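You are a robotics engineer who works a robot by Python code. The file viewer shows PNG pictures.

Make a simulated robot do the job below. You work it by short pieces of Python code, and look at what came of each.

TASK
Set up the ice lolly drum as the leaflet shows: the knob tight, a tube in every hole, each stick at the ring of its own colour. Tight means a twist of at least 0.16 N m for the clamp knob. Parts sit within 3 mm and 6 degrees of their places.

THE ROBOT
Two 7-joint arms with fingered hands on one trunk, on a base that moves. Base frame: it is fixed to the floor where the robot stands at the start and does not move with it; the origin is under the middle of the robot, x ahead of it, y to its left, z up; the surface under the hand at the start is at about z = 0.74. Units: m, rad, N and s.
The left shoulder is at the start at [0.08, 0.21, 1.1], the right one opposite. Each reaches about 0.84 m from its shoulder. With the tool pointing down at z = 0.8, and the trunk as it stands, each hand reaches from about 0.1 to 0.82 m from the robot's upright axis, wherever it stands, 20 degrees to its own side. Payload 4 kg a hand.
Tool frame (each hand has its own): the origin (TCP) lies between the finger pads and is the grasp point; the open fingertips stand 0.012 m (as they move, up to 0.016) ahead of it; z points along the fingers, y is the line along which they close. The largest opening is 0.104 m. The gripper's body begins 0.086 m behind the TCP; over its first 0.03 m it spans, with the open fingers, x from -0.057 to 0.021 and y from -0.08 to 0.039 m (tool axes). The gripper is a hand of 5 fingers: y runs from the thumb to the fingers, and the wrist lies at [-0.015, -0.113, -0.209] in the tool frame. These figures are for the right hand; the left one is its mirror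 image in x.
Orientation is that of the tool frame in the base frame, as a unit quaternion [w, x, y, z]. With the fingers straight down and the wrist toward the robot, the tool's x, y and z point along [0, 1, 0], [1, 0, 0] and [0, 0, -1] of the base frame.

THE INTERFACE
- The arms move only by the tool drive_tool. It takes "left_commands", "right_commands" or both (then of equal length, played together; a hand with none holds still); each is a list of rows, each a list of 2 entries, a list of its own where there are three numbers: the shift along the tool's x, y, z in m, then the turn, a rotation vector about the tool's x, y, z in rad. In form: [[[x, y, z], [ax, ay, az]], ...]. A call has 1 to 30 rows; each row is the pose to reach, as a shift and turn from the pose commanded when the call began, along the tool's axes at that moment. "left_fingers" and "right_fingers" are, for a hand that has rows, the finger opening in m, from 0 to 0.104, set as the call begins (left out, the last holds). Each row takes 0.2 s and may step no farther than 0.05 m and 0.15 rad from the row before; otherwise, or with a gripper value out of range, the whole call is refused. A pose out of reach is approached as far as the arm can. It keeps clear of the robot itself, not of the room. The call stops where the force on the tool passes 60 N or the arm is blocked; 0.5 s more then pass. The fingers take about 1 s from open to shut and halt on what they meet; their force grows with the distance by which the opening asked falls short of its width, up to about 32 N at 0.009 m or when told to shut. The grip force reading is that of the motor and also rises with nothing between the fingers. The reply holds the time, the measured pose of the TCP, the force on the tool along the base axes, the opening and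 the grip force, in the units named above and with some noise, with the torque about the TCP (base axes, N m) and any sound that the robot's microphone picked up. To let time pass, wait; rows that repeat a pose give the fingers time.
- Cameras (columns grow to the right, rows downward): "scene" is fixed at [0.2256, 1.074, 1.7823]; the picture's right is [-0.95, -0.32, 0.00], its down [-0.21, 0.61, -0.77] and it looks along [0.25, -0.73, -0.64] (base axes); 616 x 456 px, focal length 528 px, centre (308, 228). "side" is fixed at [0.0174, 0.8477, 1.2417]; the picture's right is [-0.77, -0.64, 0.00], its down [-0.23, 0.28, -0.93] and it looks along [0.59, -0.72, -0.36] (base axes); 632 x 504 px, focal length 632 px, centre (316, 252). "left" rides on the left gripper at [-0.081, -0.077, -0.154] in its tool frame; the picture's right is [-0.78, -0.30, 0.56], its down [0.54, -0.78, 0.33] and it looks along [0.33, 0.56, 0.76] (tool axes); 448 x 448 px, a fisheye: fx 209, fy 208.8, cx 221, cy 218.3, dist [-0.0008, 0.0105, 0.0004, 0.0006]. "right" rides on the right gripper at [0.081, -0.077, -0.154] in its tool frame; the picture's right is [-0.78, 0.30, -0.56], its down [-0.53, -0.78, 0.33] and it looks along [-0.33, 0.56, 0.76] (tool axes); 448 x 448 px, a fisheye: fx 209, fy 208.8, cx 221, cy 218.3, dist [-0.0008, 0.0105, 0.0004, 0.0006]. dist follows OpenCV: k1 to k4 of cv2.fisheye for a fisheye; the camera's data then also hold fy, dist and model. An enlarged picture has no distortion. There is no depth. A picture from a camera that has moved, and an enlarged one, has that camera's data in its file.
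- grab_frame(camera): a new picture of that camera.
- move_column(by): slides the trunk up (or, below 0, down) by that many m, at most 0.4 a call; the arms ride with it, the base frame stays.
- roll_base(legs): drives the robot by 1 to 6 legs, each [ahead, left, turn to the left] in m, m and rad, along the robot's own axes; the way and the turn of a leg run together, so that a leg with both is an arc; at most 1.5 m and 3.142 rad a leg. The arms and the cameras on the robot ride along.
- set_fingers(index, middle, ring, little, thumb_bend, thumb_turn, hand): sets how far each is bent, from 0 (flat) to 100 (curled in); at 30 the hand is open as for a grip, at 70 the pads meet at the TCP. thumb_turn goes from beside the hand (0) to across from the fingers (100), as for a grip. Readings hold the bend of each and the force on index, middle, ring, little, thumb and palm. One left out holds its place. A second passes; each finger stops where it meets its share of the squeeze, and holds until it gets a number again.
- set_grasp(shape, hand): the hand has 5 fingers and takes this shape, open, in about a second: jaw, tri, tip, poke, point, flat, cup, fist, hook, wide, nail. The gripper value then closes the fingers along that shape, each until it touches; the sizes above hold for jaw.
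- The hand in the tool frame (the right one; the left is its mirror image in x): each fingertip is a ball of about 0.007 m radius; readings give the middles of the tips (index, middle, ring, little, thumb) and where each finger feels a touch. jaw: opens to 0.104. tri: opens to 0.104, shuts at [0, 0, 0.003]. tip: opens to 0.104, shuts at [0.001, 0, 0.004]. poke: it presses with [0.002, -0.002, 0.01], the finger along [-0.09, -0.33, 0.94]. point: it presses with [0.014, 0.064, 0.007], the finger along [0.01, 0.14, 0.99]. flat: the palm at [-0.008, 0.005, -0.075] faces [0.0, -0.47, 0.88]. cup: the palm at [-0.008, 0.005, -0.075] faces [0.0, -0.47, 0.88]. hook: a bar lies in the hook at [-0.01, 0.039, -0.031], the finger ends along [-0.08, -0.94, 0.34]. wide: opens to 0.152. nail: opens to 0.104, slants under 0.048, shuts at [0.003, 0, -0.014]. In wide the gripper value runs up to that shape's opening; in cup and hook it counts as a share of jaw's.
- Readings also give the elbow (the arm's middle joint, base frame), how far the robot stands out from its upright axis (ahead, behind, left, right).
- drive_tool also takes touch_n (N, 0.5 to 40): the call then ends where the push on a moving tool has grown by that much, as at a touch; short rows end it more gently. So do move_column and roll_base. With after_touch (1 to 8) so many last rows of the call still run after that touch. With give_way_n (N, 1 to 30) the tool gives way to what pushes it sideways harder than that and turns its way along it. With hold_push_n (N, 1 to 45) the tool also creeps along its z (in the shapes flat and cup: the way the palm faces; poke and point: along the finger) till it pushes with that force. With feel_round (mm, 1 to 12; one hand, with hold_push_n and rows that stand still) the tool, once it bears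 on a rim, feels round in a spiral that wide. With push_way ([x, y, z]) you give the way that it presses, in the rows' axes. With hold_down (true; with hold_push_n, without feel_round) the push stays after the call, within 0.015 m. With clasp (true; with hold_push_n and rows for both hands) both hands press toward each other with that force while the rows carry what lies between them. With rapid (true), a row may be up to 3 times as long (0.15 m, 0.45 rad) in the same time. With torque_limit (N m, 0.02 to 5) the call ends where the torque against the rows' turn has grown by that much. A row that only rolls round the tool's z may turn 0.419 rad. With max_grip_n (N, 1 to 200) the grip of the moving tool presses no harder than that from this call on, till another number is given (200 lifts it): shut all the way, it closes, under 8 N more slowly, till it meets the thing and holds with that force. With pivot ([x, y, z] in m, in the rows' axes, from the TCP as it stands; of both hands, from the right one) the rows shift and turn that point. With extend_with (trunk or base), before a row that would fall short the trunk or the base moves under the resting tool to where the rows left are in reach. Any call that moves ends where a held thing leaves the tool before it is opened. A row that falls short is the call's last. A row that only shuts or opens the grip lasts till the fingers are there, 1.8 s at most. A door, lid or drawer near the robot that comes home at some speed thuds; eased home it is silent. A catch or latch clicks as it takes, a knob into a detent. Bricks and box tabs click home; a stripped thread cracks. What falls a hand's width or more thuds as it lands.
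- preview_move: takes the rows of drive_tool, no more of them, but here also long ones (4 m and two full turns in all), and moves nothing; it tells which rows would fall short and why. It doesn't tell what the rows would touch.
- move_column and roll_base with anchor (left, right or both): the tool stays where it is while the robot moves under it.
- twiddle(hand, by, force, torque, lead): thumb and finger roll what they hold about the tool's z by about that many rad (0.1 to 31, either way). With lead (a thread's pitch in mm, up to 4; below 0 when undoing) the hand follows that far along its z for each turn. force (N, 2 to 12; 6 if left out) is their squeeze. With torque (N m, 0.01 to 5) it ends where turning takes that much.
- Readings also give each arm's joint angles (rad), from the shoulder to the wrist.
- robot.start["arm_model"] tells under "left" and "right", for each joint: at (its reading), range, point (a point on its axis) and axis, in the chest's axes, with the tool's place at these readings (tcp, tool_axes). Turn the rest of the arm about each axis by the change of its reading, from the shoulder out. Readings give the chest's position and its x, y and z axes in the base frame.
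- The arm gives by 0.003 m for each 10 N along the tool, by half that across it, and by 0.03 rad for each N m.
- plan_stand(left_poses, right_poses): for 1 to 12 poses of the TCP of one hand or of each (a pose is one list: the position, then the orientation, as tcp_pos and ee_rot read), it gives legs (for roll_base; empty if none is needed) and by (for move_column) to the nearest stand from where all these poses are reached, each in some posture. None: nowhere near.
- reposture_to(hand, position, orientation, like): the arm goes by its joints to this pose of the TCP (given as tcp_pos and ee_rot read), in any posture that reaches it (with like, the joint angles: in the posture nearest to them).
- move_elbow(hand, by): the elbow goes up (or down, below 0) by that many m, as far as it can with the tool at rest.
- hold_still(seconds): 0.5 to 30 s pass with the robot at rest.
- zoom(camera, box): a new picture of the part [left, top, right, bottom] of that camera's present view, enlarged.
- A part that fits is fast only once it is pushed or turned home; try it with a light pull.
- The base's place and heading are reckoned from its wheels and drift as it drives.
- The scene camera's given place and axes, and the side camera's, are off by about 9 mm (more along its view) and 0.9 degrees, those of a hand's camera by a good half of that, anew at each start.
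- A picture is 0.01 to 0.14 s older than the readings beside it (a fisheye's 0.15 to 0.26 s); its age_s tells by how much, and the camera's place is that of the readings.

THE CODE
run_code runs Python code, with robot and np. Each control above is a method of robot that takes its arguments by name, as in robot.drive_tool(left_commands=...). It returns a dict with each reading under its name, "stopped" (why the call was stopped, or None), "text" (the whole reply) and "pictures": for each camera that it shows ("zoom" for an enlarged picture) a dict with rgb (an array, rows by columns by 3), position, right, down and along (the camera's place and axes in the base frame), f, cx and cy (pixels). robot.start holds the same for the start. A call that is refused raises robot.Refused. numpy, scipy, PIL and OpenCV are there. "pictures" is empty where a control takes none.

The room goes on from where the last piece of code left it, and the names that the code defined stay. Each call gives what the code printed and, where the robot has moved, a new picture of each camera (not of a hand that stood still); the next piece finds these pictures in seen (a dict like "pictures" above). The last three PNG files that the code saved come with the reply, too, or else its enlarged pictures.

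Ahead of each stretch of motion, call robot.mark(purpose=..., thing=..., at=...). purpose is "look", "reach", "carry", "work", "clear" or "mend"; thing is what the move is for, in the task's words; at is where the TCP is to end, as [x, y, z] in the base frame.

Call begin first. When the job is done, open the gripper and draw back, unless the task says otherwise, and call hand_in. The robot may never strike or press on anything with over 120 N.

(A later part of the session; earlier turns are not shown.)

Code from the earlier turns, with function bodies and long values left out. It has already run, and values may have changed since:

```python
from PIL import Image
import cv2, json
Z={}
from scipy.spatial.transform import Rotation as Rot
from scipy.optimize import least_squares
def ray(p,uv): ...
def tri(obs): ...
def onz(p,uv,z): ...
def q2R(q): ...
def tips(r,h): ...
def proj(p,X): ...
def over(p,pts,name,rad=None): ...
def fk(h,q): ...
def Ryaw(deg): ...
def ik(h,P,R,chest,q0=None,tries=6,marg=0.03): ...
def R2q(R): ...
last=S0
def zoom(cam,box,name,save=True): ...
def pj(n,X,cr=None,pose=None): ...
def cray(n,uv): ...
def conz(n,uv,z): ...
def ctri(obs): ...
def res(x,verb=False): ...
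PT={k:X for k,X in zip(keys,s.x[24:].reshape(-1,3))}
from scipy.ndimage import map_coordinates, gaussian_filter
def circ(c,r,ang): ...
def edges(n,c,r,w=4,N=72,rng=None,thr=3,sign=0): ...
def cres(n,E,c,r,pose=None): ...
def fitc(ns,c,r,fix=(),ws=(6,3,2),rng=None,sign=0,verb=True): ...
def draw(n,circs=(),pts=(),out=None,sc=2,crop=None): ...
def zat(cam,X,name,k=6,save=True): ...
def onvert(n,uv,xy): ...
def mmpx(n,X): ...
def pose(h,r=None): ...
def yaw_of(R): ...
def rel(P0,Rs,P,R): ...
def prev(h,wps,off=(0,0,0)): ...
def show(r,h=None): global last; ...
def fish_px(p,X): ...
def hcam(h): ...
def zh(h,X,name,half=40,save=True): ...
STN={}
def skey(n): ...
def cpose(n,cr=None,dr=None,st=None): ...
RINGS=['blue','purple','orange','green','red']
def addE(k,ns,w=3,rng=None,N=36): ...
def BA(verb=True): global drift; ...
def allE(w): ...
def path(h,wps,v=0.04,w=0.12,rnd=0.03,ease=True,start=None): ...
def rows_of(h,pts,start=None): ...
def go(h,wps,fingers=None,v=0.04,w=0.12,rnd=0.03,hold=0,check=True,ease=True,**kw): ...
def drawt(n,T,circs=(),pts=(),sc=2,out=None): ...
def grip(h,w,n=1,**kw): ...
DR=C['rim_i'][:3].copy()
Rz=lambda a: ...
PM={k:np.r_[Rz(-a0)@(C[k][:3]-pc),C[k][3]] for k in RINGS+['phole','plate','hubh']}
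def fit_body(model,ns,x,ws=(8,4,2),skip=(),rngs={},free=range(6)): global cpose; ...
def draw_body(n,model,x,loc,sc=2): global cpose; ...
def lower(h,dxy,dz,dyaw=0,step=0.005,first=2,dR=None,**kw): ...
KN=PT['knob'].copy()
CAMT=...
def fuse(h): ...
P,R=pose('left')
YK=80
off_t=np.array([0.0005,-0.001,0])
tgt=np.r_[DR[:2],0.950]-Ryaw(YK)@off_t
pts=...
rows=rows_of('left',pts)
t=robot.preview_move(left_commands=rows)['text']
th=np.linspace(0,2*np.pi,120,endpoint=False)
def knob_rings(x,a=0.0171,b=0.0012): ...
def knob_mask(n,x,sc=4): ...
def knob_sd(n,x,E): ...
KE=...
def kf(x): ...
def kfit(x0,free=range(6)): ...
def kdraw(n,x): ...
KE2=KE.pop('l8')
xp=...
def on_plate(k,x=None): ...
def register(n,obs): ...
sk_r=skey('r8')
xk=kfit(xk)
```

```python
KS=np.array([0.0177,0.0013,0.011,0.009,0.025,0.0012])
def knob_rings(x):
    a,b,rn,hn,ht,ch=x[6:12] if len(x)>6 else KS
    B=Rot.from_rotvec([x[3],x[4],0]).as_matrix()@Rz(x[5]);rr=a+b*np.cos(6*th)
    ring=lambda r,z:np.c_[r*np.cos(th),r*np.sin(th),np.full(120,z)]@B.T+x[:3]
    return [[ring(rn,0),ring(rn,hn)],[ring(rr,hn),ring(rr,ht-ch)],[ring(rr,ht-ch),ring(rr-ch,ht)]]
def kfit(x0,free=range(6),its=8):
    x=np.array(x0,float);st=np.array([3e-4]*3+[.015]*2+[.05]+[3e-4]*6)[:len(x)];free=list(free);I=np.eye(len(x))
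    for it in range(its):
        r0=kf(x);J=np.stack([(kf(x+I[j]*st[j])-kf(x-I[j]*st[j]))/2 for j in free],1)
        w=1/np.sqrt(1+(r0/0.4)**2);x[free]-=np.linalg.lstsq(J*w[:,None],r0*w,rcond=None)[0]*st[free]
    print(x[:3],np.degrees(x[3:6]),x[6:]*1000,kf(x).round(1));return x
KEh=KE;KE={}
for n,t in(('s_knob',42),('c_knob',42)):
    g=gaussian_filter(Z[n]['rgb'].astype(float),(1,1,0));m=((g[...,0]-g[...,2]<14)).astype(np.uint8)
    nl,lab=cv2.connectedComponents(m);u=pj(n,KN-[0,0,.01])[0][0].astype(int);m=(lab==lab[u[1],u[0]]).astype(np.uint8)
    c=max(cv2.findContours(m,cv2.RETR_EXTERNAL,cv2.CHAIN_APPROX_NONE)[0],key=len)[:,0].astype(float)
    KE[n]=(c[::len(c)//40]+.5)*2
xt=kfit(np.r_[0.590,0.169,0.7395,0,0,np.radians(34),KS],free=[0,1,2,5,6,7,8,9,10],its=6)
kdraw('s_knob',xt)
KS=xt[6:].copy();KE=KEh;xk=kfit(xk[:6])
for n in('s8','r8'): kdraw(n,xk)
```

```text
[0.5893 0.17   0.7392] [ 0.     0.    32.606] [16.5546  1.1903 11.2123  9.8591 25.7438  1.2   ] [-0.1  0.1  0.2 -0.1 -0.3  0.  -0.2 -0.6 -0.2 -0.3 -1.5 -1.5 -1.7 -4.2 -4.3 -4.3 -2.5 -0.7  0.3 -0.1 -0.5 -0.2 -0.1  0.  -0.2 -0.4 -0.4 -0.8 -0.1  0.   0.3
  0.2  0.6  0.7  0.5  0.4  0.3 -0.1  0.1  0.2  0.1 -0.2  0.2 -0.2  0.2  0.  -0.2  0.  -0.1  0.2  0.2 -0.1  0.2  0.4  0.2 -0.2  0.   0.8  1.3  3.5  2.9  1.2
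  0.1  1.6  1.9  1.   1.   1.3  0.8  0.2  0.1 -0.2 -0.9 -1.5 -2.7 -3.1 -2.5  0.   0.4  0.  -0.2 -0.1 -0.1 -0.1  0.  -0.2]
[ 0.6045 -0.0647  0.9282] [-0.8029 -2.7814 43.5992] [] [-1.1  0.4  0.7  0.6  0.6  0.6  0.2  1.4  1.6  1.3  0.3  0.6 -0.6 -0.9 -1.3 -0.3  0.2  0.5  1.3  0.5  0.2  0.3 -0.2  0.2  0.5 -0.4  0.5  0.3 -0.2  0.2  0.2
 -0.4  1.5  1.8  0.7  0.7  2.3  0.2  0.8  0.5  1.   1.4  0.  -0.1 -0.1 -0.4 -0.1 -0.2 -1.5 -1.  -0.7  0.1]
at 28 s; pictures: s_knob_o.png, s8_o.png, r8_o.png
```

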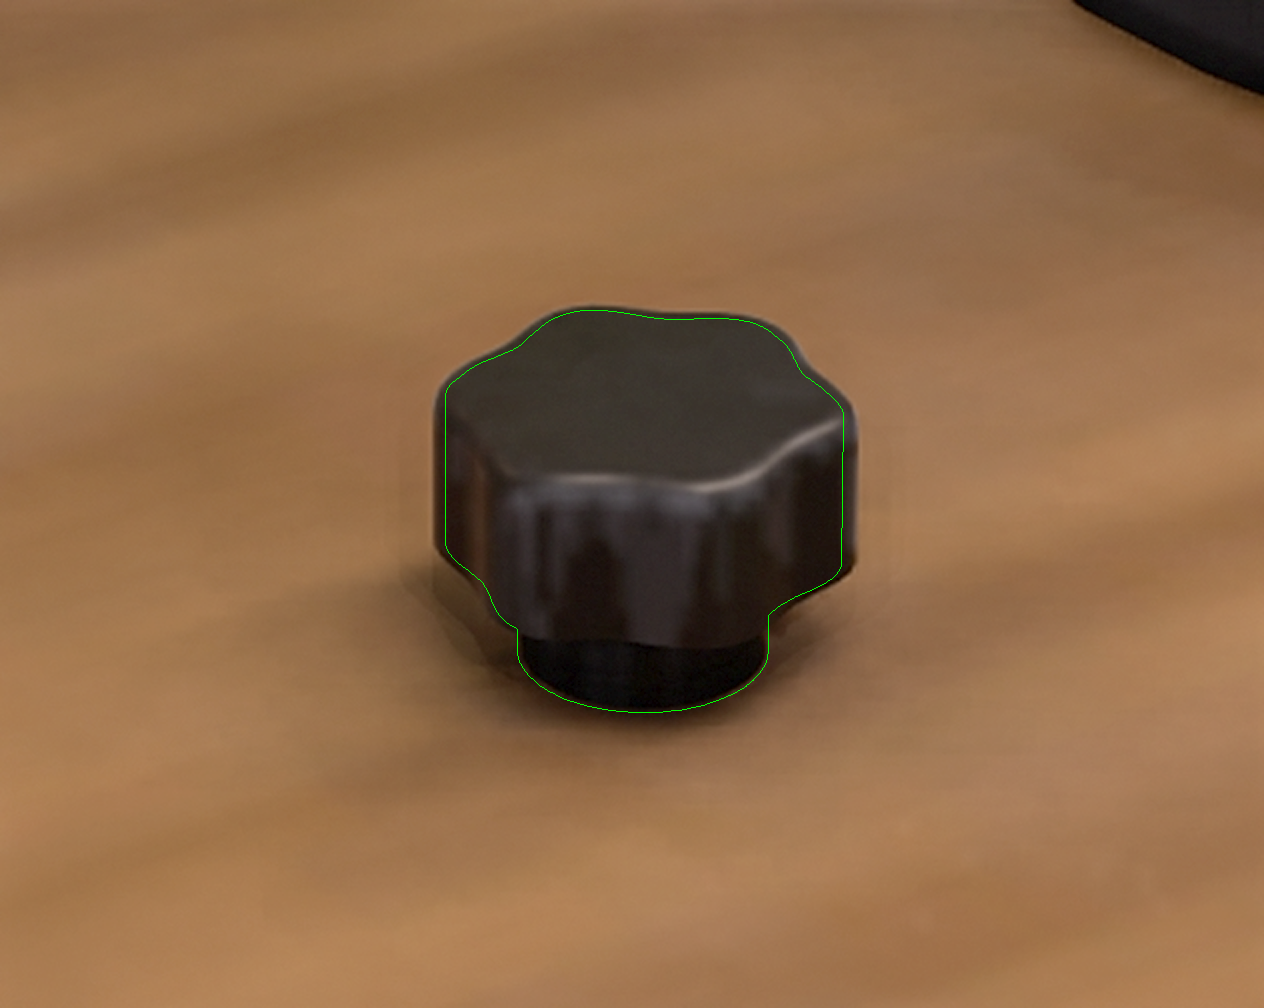

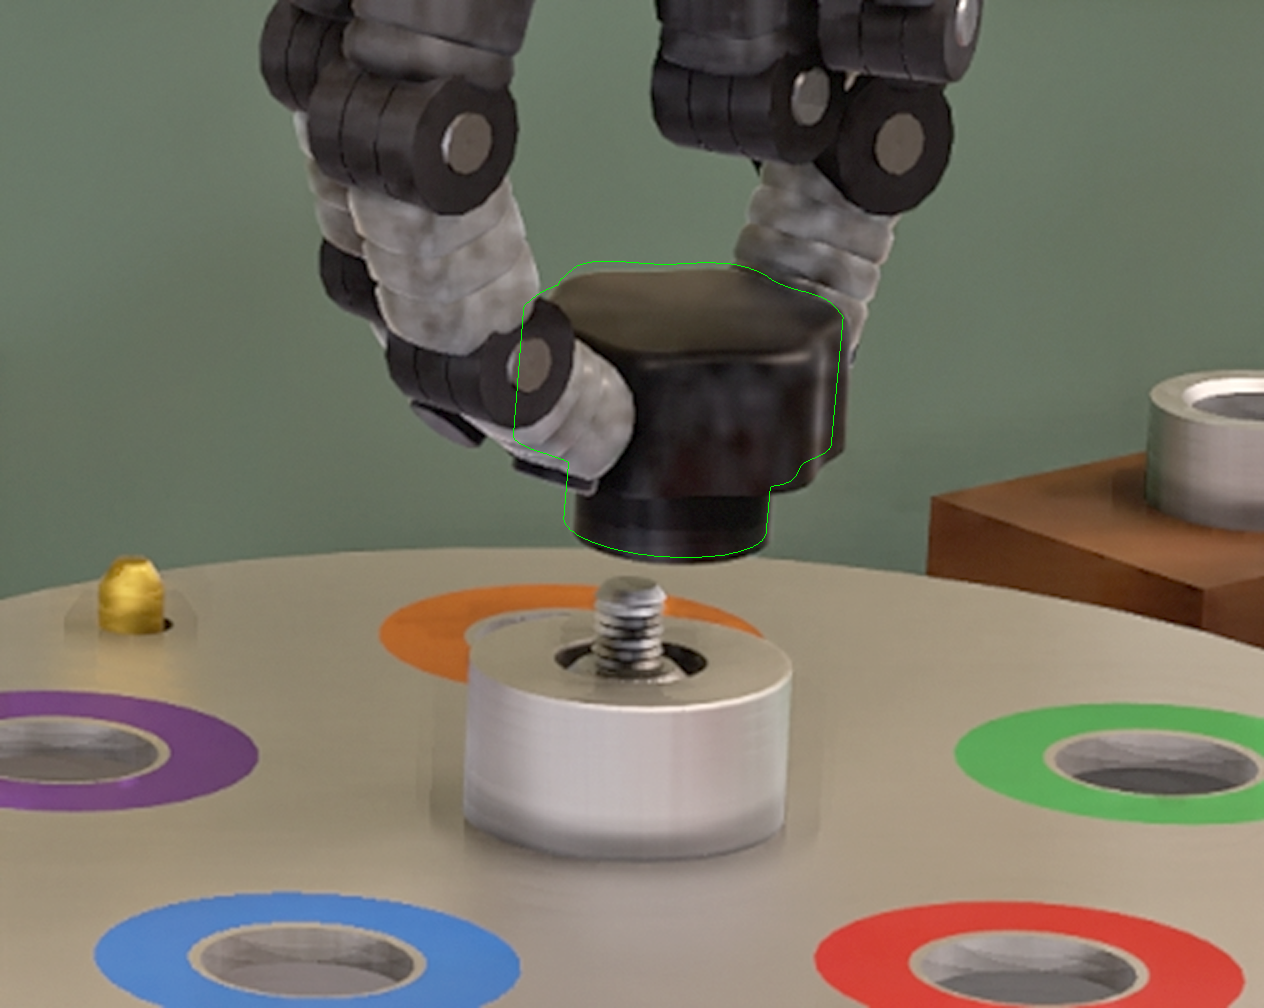

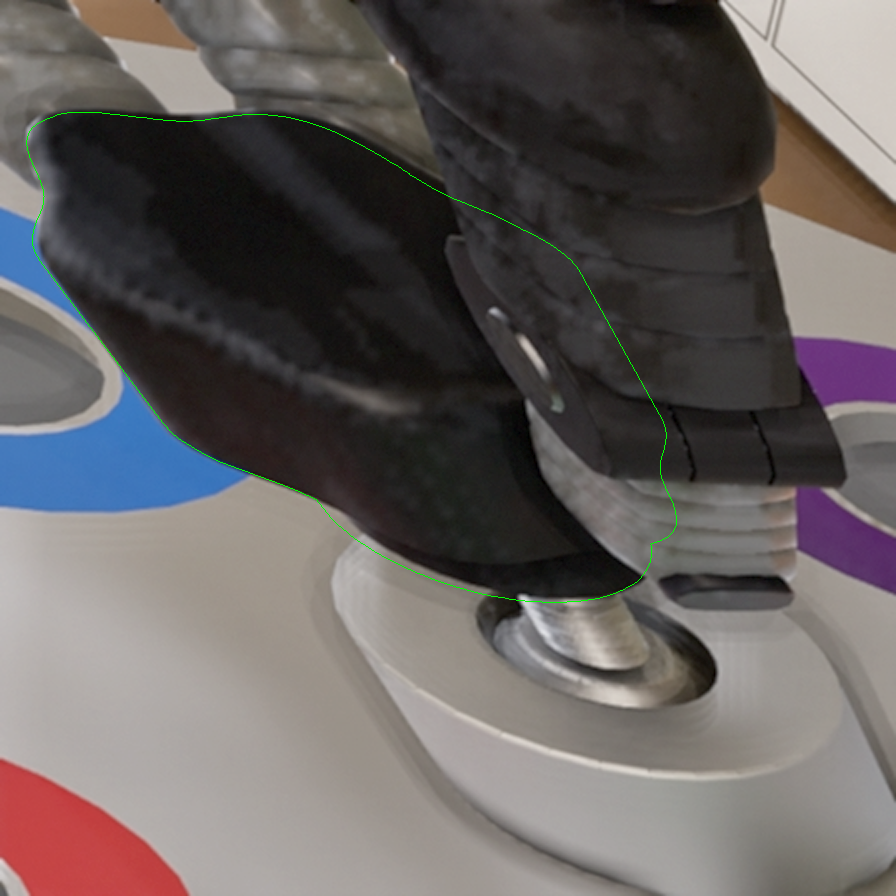

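```python
def ksnap(n,x,wmm=1.0,near=None,N=60):
    m=knob_mask(n,x,2);c=max(cv2.findContours(m,cv2.RETR_EXTERNAL,cv2.CHAIN_APPROX_NONE)[0],key=len)[:,0].astype(float)+.5
    im=gaussian_filter(Z[n]['rgb'].astype(float),(1,1,0));w=wmm/mmpx(n,x[:3]);ss=np.arange(-w,w,.25);out=[]
    for i in np.linspace(0,len(c)-1,N).astype(int):
        if near is not None and np.linalg.norm(near-c[i],axis=1).min()>30: continue
        t=c[(i+6)%len(c)]-c[i-6];t/=np.linalg.norm(t);nr=np.array([t[1],-t[0]])
        if (c[i]-c.mean(0))@nr<0: nr=-nr
        P=c[i]/2+ss[:,None]*nr;v=map_coordinates(im[...,0]+im[...,1],[P[:,1]-.5,P[:,0]-.5],order=1);g=np.gradient(v);j=g.argmax()
        if 0<j<len(ss)-1 and g[j]>1.0: out.append(P[j]*2)
    return np.array(out)
xt=np.r_[0.5893,0.170,0.7395,0,0,np.radians(33),0.0179,0.0011,0.011,0.009,0.025,0.0012]
for it in range(2):
    KE={n:ksnap(n,xt,1.2) for n in('s_knob','c_knob')};xt=kfit(xt,free=[0,1,2,5,6,7,8,9,10],its=3)
kdraw('s_knob',xt);KS=xt[6:].copy()
KE=KEh;xk=kfit(xk)
KE={n:ksnap(n,xk,1.2,KEh[n],110) for n in KEh};xk=kfit(xk)
for n in('s8','r8'): kdraw(n,xk)
```

```text
[0.5892 0.1701 0.7394] [ 0.     0.    33.569] [17.5119  1.1602 10.8699  9.7205 25.5283  1.2   ] [ 0.1 -0.1 -0.1  0.1  0.1  0.1 -0.1 -0.2  0.1  0.1  0.1  0.1  0.1  0.1  0.1 -0.2  0.  -0.2 -0.1 -0.1 -0.1  0.1 -0.1  0.1  0.1  0.9 -0.1 -0.   0.   0.1  0.2
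  0.1  0.1 -0.1  0.1  0.3  0.3  0.2  0.2  0.4  0.3  0.3 -0.1  0.1  0.1 -0.1  0.2 -0.1 -0.1  0.1  0.2  0.2  0.2  0.2  0.2  0.   0.1  0.2 -0.1  0.2 -0.   0.3
  0.  -0.   0.2 -0.3 -0.3 -0.2 -0.3  0.1  0.1 -0.1  0.2 -0.1 -0.1  0.2 -0.3  0.2  0.1  0.1  0.2  0.9  0.7  0.2  0.2 -0.1 -0.1 -0.1 -0.2 -0.  -0.   0.  -0.2
 -0.2 -0.3  0.   0.1  0.2  0.2 -0.1 -0.1 -0.1  0.2 -0.2 -0.2 -0.3 -0.3 -0.2 -0.2 -0.2 -0.  -0.3 -0.2 -0.1  0.2]
[0.5892 0.1702 0.7395] [ 0.    0.   33.44] [17.5228  1.1517 10.8819  9.8109 25.4602  1.2   ] [ 0.1 -0.1 -0.1 -0.1  0.1  0.1  0.  -0.3  0.  -0.1  0.  -0.1 -0.1  0.1  0.1 -0.1  0.1 -0.3 -0.1  0.  -0.2  0.  -0.1 -0.1 -0.1  1.1  0.1  0.1 -0.1  0.1  0.1
  0.1  0.   0.1  0.2  0.3  0.3  0.2  0.2  0.4  0.3 -0.2  0.1  0.2  0.1 -0.1  0.1 -0.1  0.   0.1  0.2  0.2  0.2  0.1  0.1 -0.1  0.2  0.2  0.2  0.2  0.2  0.
  0.2 -0.1 -0.2 -0.2 -0.2 -0.2 -0.1 -0.2 -0.1  0.2  0.  -0.1  0.2  0.2  0.   0.2  0.3  0.3  0.7  0.4  0.2 -0.1 -0.1 -0.1  0.2 -0.2 -0.1  0.2 -0.1 -0.  -0.2
 -0.1  0.2  0.   0.2 -0.1 -0.1 -0.1  0.2 -0.3 -0.3 -0.2 -0.3 -0.2 -0.1 -0.1 -0.2 -0.2 -0.2 -0.1  0.2]
[ 0.6039 -0.0648  0.9278] [ 0.4281  0.966  45.7091] [] [-0.4  0.3  0.8  0.9  0.9  0.5  0.2  1.5  0.8  0.7  0.1  0.4  0.3 -0.2  0.  -0.7  0.2 -0.2  0.7  0.8  0.1  0.5  0.   0.2  0.  -0.1 -0.6  0.1 -0.2  0.1  0.1
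 -0.4  0.1 -0.1 -0.   0.1  0.4  0.1  0.8  0.9  1.1  1.  -0.2  0.1 -0.5 -0.9 -0.6 -0.4 -1.6 -1.  -0.9 -0.4]
[ 0.6042 -0.0647  0.9278] [ 0.9845 -0.2573 44.3695] [] [-0.1  0.  -0.1 -0.1 -0.2 -0.3 -0.3 -0.3 -0.5 -0.7 -0.7 -0.7 -0.6 -1.  -0.4 -0.8 -0.8 -0.9 -0.6  0.2  0.6  0.7  0.8  0.9  0.9  0.9  1.   1.   0.9  0.9  0.9
  1.   0.9  1.   0.9  0.9  0.8  1.   0.7  0.2  0.2  0.4  0.2  0.3  0.2  0.6  0.7  0.6  0.5  0.5  0.4  0.3  0.2  0.4  0.3  0.2  0.5 -0.4 -0.2 -0.2 -0.2  0.7
  0.9  0.9  0.7  0.7  0.8  0.9  0.  -0.1 -0.1 -0.1  0.3  0.3  0.2  0.3  0.3  0.3  0.  -0.2 -0.4  0.3 -0.1  0.1  0.1 -0.1  0.1  0.   0.   0.  -0.1 -0.2  0.
 -0.2 -0.1  0.4  0.3  0.3  0.3  0.2  0.3  0.3  0.3  0.4  0.4  0.2  0.4  0.  -0.2 -0.2 -0.3 -0.4  0.1  0.1  0.3  0.3  0.3  0.2 -0.1 -0.3 -1.1  0.3  0.1  0.1
 -0.1  0.3 -0.3 -0.   0.1  0.1 -0.1 -0.5 -0.3 -0.2 -0.1 -0.1  0.1  0.1  0.1  0.1  0.1  0.1 -0.  -0.1 -0.1 -0.8  1.1  0.1  0.2  0.1  0.1  0.2  0.1  0.4  0.6
  0.5  0.2 -0.1 -0.1 -0.1 -0.1 -0.1 -0.1  0.1  0.2  0.2  0.3  0.2 -0.3 -0.5 -0.3  0.2  0.4 -0.2 -0.6 -0.2  0.3 -0.4 -0.5  0.5 -0.9 -1.  -0.6 -0.5 -0.5 -0.6
 -0.6 -0.8 -0.8 -0.9 -1.  -0.9 -0.9 -0.9 -0.9 -0.8 -0.6 -0.9 -0.8 -0.6 -0.6 -0.4 -0.3  0.3  0.3  0.4  0.5  0.6  0.6  0.8  0.8  0.7  0.8  0.8  0.6  0.8  0.7
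  0.9  0.4 -0.   0.2]
at 28 s; pictures: s_knob_o.png, s8_o.png, r8_o.png
```

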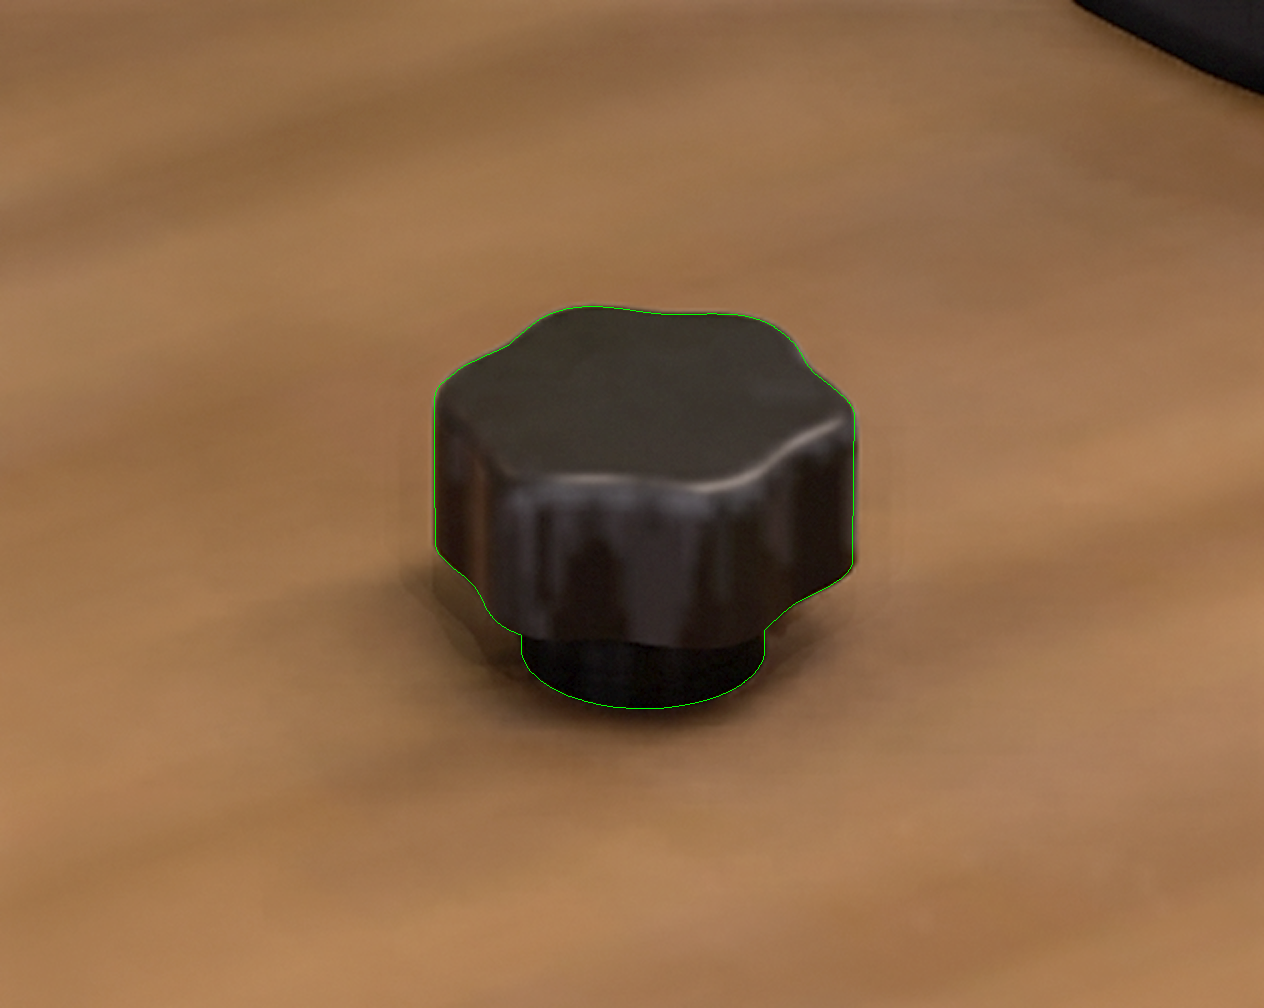

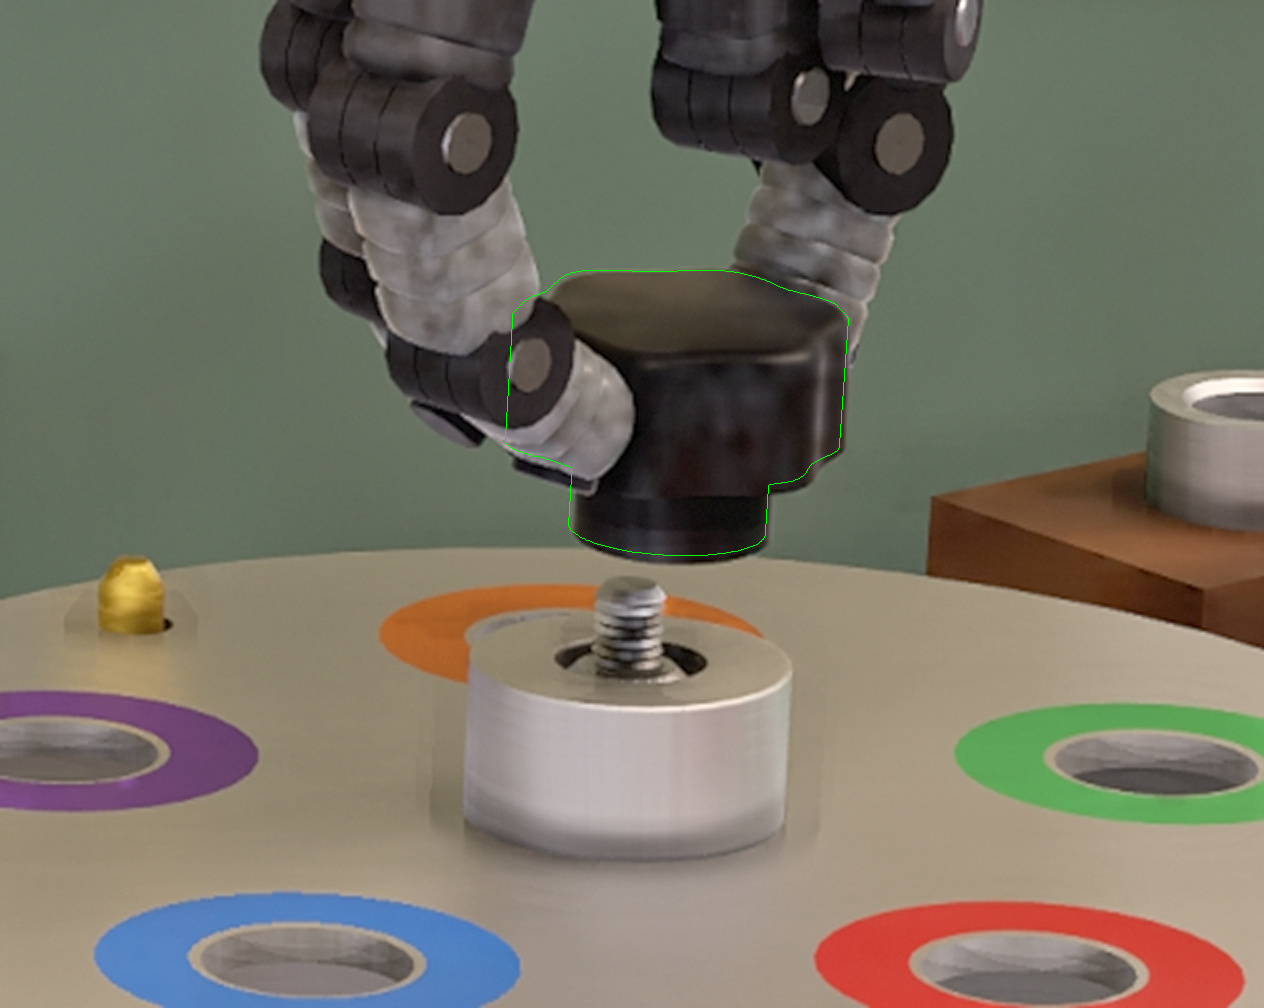

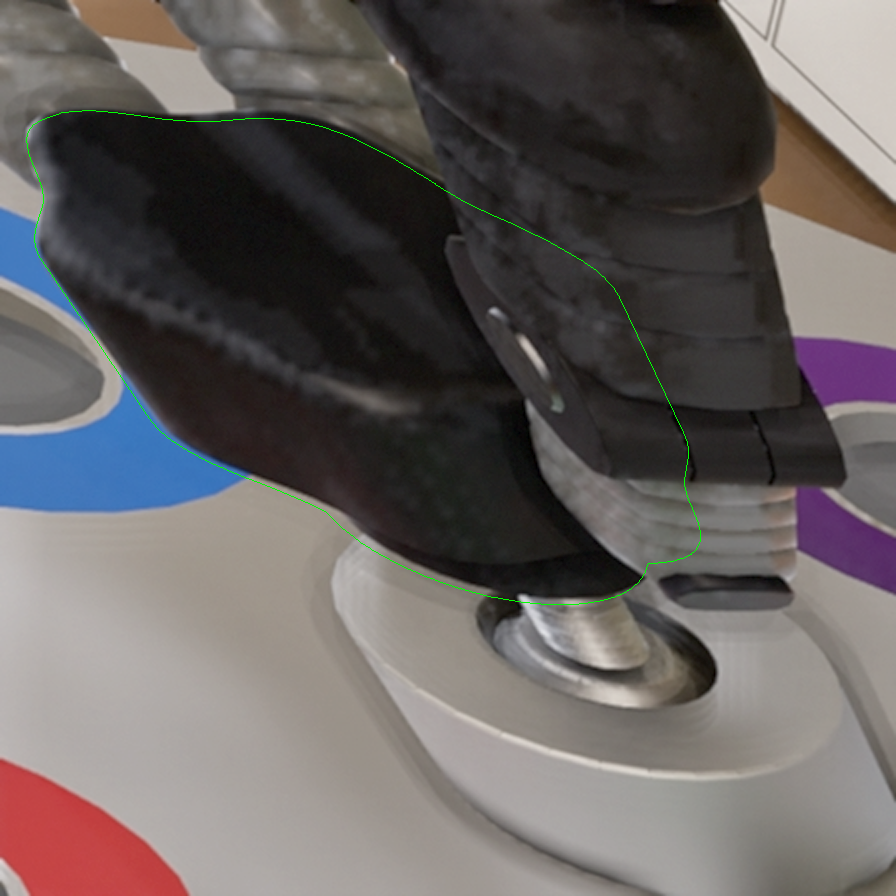

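```python
def kfit2(x0,KEo,sig,its=6):
    ns=list(KEo);x=np.r_[x0[:6],np.zeros(2*len(ns)),0.0];st=np.r_[[3e-4]*3,[.02]*2,.05,[.3]*(2*len(ns)),.3];I=np.eye(len(x))
    sc={n:mmpx(n,x0[:3]) for n in ns}
    def f(x):
        r=[knob_sd(n,x[:6],KEo[n]+2*x[6+2*i:8+2*i]/sc[n])*sc[n]-x[-1] for i,n in enumerate(ns)]
        return np.concatenate(r+[x[6+2*i:8+2*i]/sig[n]*0.4 for i,n in enumerate(ns)])
    for it in range(its):
        r0=f(x);J=np.stack([(f(x+I[j]*st[j])-f(x-I[j]*st[j]))/2 for j in range(len(x))],1)
        w=1/np.sqrt(1+(r0/0.3)**2);w[-2*len(ns):]=1;x-=np.linalg.lstsq(J*w[:,None],r0*w,rcond=None)[0]*st
    print(x[:3],np.degrees(x[3:6]),x[6:],np.median(np.abs(f(x))));return x
sig={'s8':.1,'c8':.1,'l8':1.0,'r8':1.0}
x1=kfit2(xk,KEh,sig);x2=kfit2(x1,KE,sig)
```

```text
[ 0.6043 -0.0651  0.9274] [-0.3008 -0.8933 46.6915] [-0.0336 -0.0367  0.0268  0.0248  0.1761 -0.1201 -0.379   1.3595  0.1563] 0.1277636493985482
[ 0.6044 -0.0654  0.9273] [-0.6372 -0.9651 45.5538] [-0.0439 -0.1351  0.0693  0.1022  0.4405  0.1537  0.3705  1.5838  0.1124] 0.13830028708904935
at 28 s; pictures: none, as the robot has not moved
```

```python
def tool_from_cam(n,h):
    """tool pose as seen through the registered picture"""
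    k=skey(n);s=STN.pop(k,None);o0,R0_=cpose(n)
    if s is not None: STN[k]=s
    o1,R1=cpose(n);P,R=pose(h);Pc=np.array(Z[n]['position'])-R@CAMT[h];T=R1@R0_.T
    return o1+T@(Pc-o0),T@R
Pt,Rt=tool_from_cam('l8','left');print(Pt,pose('left')[0]);KOFF=Rt.T@(np.array([0.6043,-0.0651,0.9273])-Pt);print('knob in tool',KOFF)
r=lower('left',(0.0036,0.0013),-0.014,step=0.002,first=2,touch_n=3)
zat('side',[DR[0],DR[1],0.93],'s9',8,False);zat('scene',[DR[0],DR[1],0.93],'c9',9,False)
draw('s9');draw('c9')
```

```text
[ 0.609  -0.067   0.9524] [ 0.609  -0.0637  0.9498]
knob in tool [0.0051 0.0011 0.0251]
t 30.1 stopped stopped in row 7 (left hand): the force on the tool changed by as much as was asked; the commanded pose now lies on the row's line, as far along as the tool got
left [ 0.6136 -0.0612  0.94  ] yaw 79.6 tilt [ 0.34 -0.03] F [0.7, 0.7, -0.5] M [0.08, 0.0, 0.0] w 0.028 gf 14.9 ff [4.2, 10.6, 0.1, 0.0, 12.7, 0.0]
["left joints allow a turn about the tool's z of: [1.745, -0.349]", "stopped in row 7 (left hand): the force on the tool changed by as much as was asked; the commanded pose now lies on the row's line, as far along as the tool got"]
at 30 s; pictures: scene, left, side, s9_o.png, c9_o.png
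```

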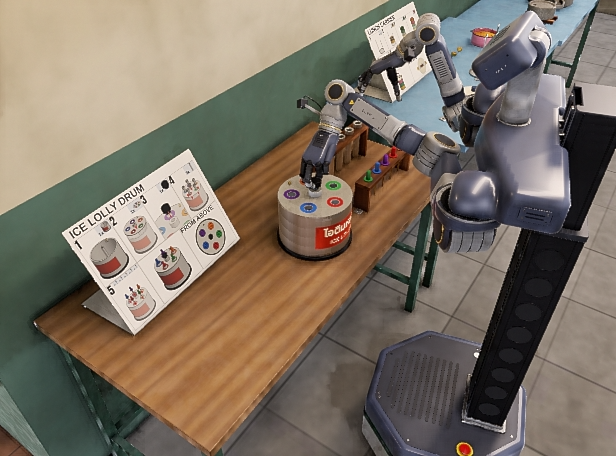

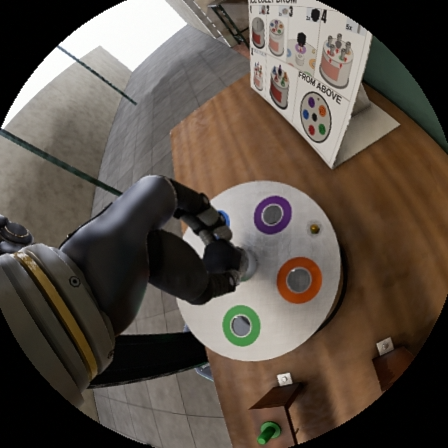

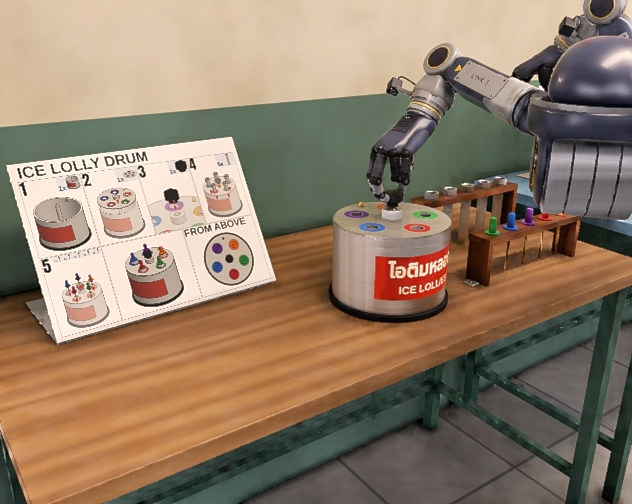

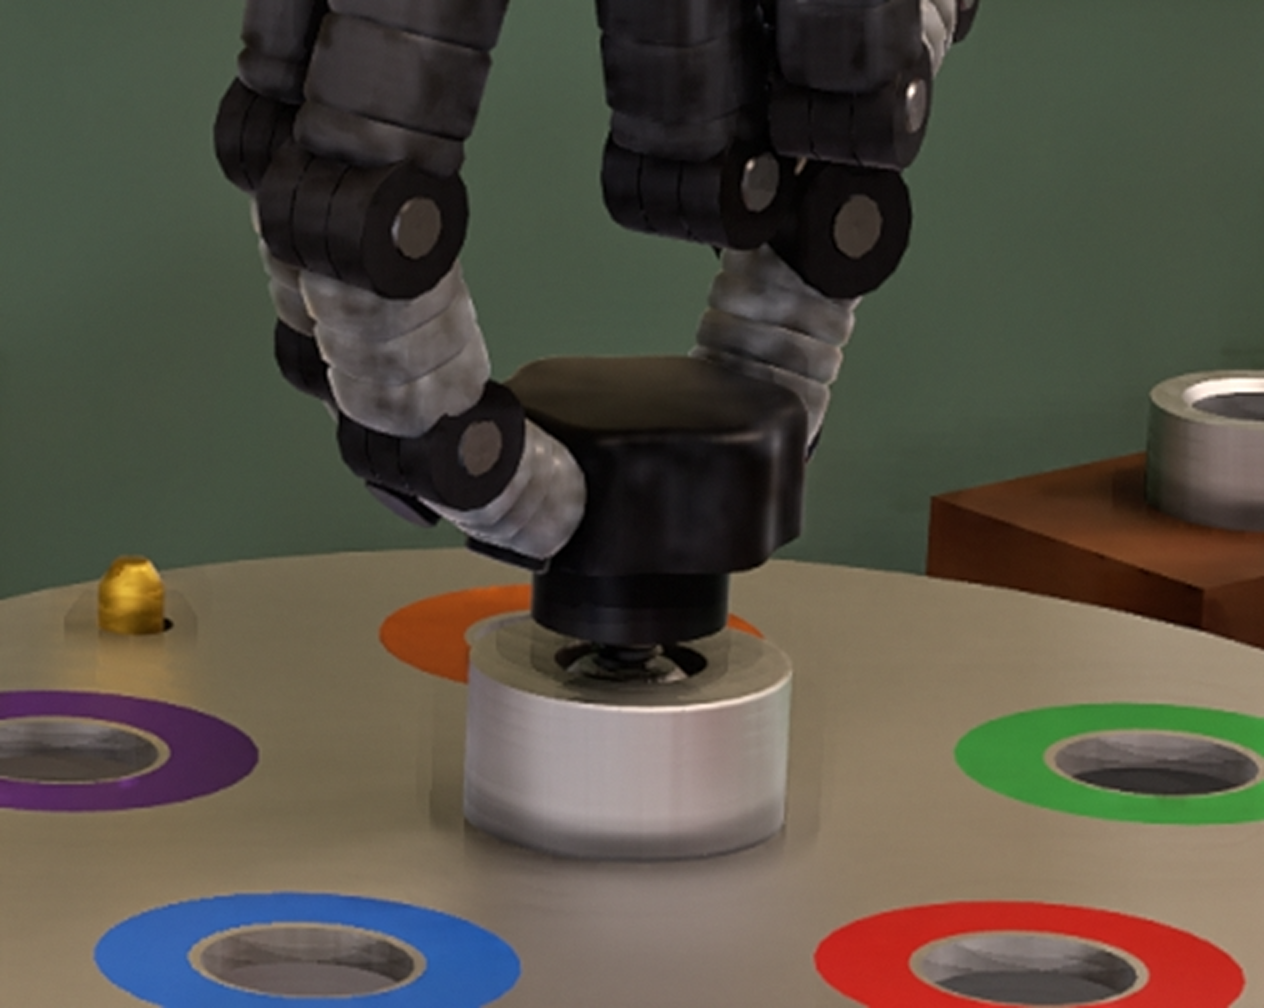

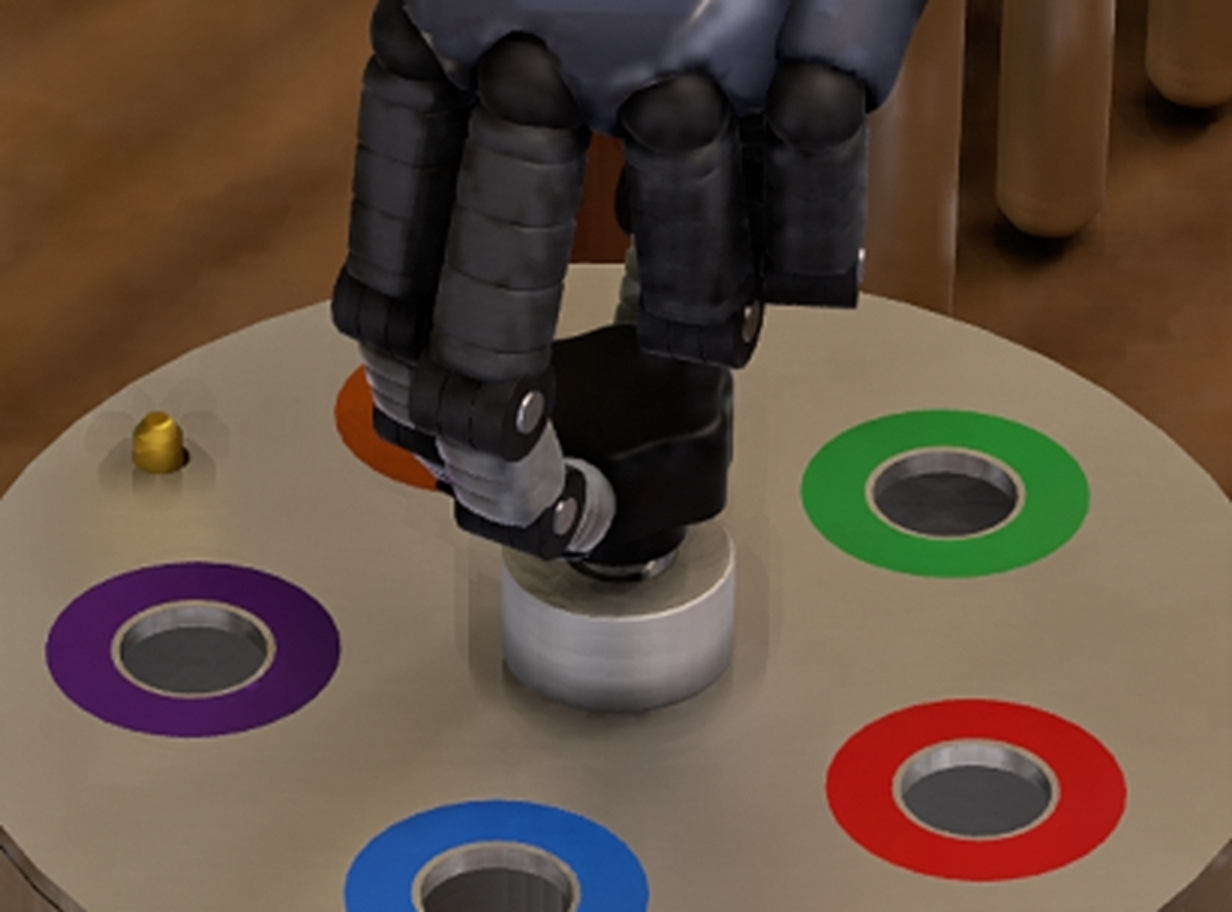

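```python
robot.mark(purpose='work',thing='clamp knob: screw it down',at=[float(DR[0]),float(DR[1]),0.934])
def turn_rows(a,step=0.145,dz=0):
    n=int(np.ceil(abs(a)/step));return [[[0,0,float(dz*i/n)],[0,0,float(a*i/n)]] for i in range(1,n+1)]
rows=turn_rows(np.radians(100))
print(robot.preview_move(left_commands=rows)['text'][:80])
r=show(robot.drive_tool(left_commands=rows,pivot=[0.0045,-0.0012,0.004],hold_push_n=4,torque_limit=0.15),'left')
print(r['left_touch'],r['left_joint angles'])
zat('side',[DR[0],DR[1],0.93],'s10',8,False);zat('scene',[DR[0],DR[1],0.93],'c10',9,False)
draw('s10');draw('c10')
```

```text
every row is in reach
left fingertips at the last pose, as now bent (base frame)
t 33.1 stopped None
left [ 0.6069 -0.0675  0.9387] yaw -20.2 tilt [ 0.13 -0.19] F [0.4, -0.4, 3.9] M [-0.03, -0.03, 0.05] w 0.027 gf 14.8 ff [4.2, 11.1, 0.0, 0.1, 14.1, 0.1]
["left joints allow a turn about the tool's z of: [2.443, -2.094]"]
[[-0.0053, 0.013, 0.0038], [0.0089, 0.0165, 0.0043], None, None, [0.0019, -0.0186, 0.0031]] [-1.433, 1.47, 1.304, 1.653, -1.15, -1.285, -0.55]
at 33 s; pictures: scene, left, side, s10_o.png, c10_o.png
```

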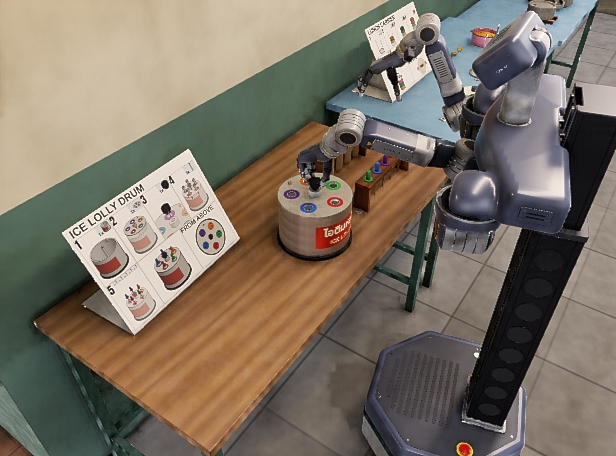

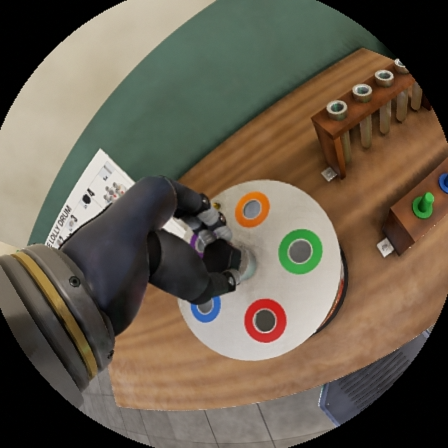

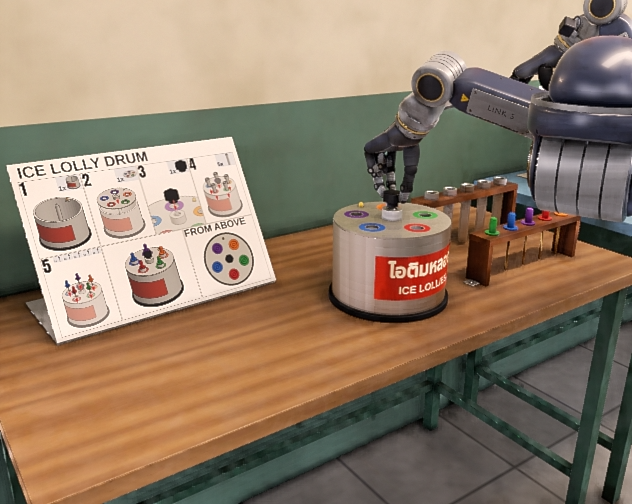

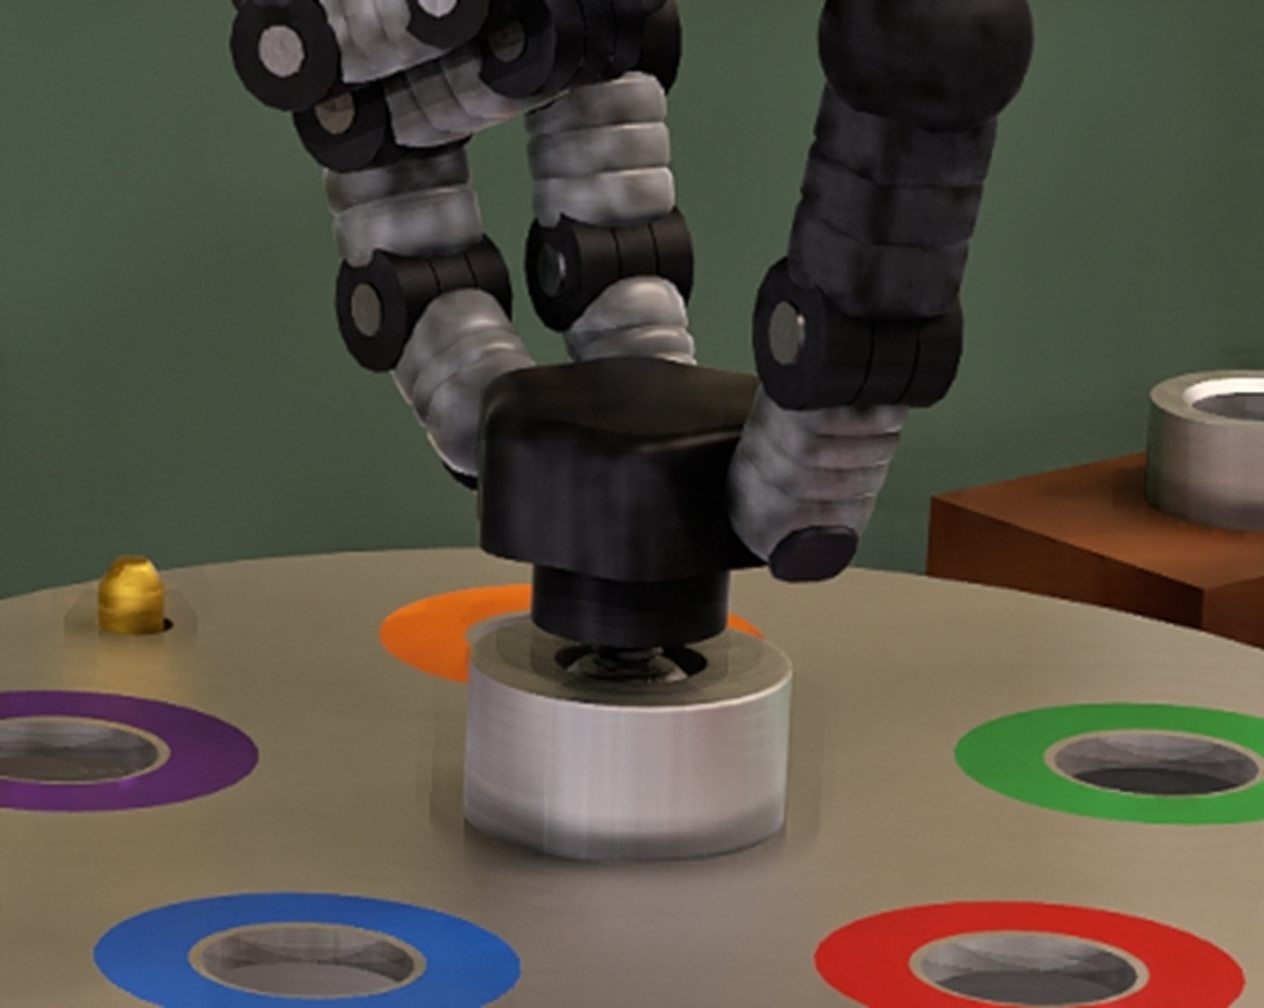

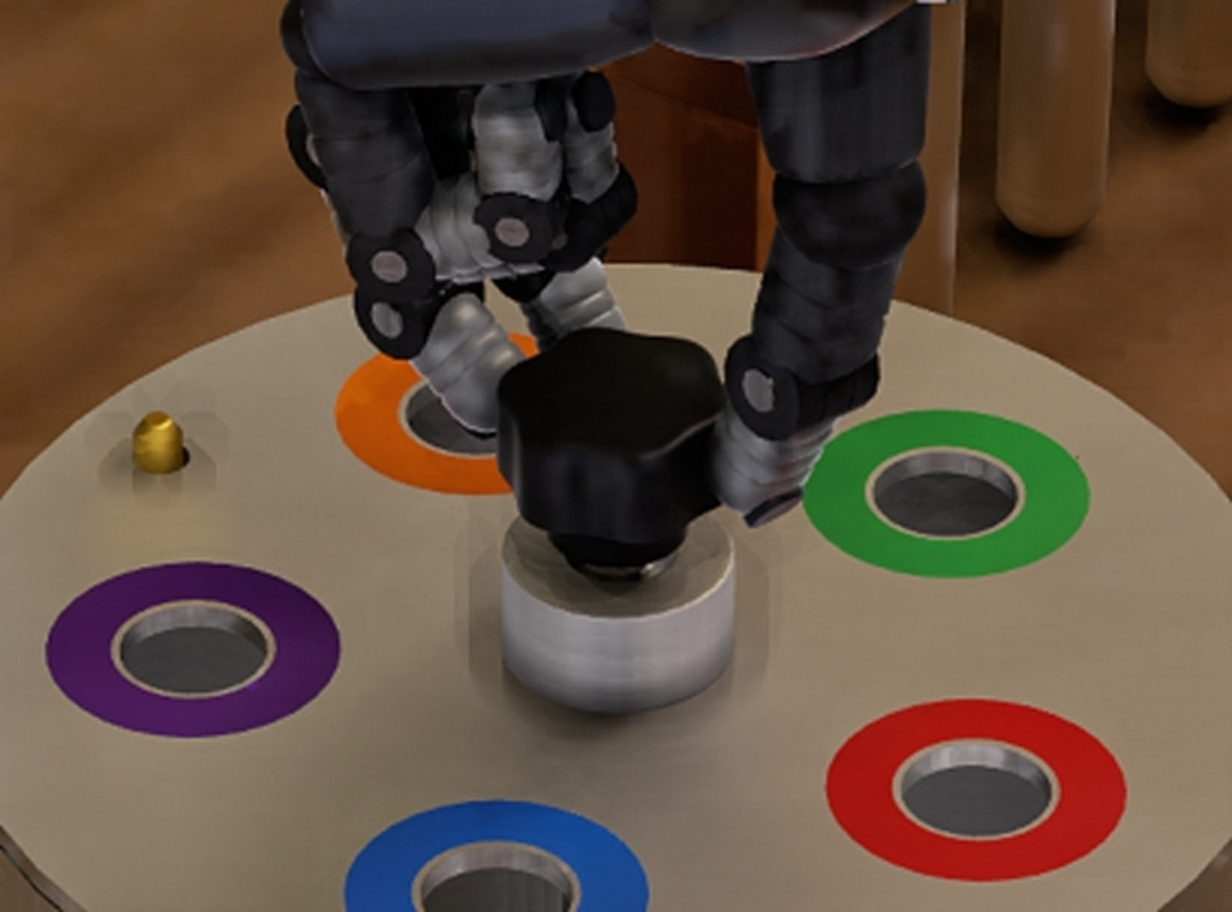

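```python
def neck_z(n,guess):
    """height of the knob's underside from the front edge of its neck"""
    E=edges(n,[0.608,-0.0638,guess],0.0109,w=7,N=21,rng=(-45,45),thr=1.0,sign=1)
    s=least_squares(lambda z:cres(n,E,[0.608,-0.0638,z[0]],0.0109),[guess],loss='cauchy',f_scale=.5,x_scale=1e-3);return round(s.x[0],5),len(E)
print(neck_z('s9',0.917),neck_z('s10',0.9166),on_plate('hubh'))
r=grip('left',0.062)
AX=np.array([0.6082,-0.0636])
r=go('left',[([AX[0],AX[1],0.968],-20)],v=0.02)
r=show(robot.set_grasp(shape='tip',hand='left'),'left');print(r['left_fingertips'])
fuse('left')
r=go('left',[([AX[0],AX[1],0.9375],-20)],v=0.012,fingers=0.052);print(r['left_fingertips'])
zat('side',[DR[0],DR[1],0.93],'s11',8,False);zat('scene',[DR[0],DR[1],0.93],'c11',9,False);zh('left',[DR[0],DR[1],0.935],'l11',40,False)
T=tips(last,'left')[[0,4]];drawt('s11',T);drawt('c11',T);drawt('l11',T,[on_plate('hubo'),np.r_[AX,0.9417,0.0187]])
```

```text
(np.float64(0.91706), 17) (np.float64(0.91671), 17) [ 0.608  -0.0647  0.9117  0.0085]
t 34.8 stopped None
left [ 0.6065 -0.067   0.9369] yaw -20.3 tilt [ 0.07 -0.09] F [0.6, 0.4, -1.0] M [0.03, -0.03, 0.01] w 0.062 gf 0.0 ff [0.0, 0.1, 0.1, 0.0, 0.0, 0.0]
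["left joints allow a turn about the tool's z of: [2.443, -2.094]"]
[[-0.0089, 0.0377, 0.0044], [0.0093, 0.0384, 0.0039]] [-0.0005, -0.0391, 0.0035]
t 36.1 stopped None
left [ 0.6092 -0.0643  0.9686] yaw -20.2 tilt [-0.03 -0.16] F [0.0, 0.4, 0.7] M [0.0, 0.02, 0.02] w 0.062 gf 0.1 ff [0.0, 0.0, 0.0, 0.1, 0.1, 0.0]
["left joints allow a turn about the tool's z of: [1.745, -1.92]"]
t 37.0 stopped None
left [ 0.609  -0.0643  0.9687] yaw -20.2 tilt [-0.03 -0.16] F [0.2, 0.9, 0.1] M [-0.01, 0.0, 0.0] w 0.0978 gf 0.1 ff [0.0, 0.1, 0.1, 0.1, 0.1, 0.0]
[[-0.0034, 0.0585, 0.0027], [0.0103, -0.0033, -0.0429], [0.0254, -0.007, -0.0547], [0.037, -0.0073, -0.0607], [-0.0002, -0.0591, 0.0019]]
tcp [ 0.609  -0.0643  0.9687] by camera [ 0.6083 -0.0649  0.9683]
t 38.7 stopped None
left [ 0.6089 -0.0629  0.9375] yaw -19.7 tilt [0. 0.] F [0.3, -0.1, 0.6] M [0.0, 0.04, 0.02] w 0.0504 gf 0.0 ff [0.0, 0.1, 0.0, 0.1, 0.1, 0.1]
["left joints allow a turn about the tool's z of: [2.443, -2.094]"]
[[0.0002, 0.032, 0.0041], [0.0094, -0.004, -0.0466], [0.0254, -0.007, -0.0547], [0.0364, -0.0085, -0.062], [-0.0008, -0.0337, 0.0029]]
at 39 s; pictures: scene, left, side, s11_o.png, c11_o.png, l11_o.png
```

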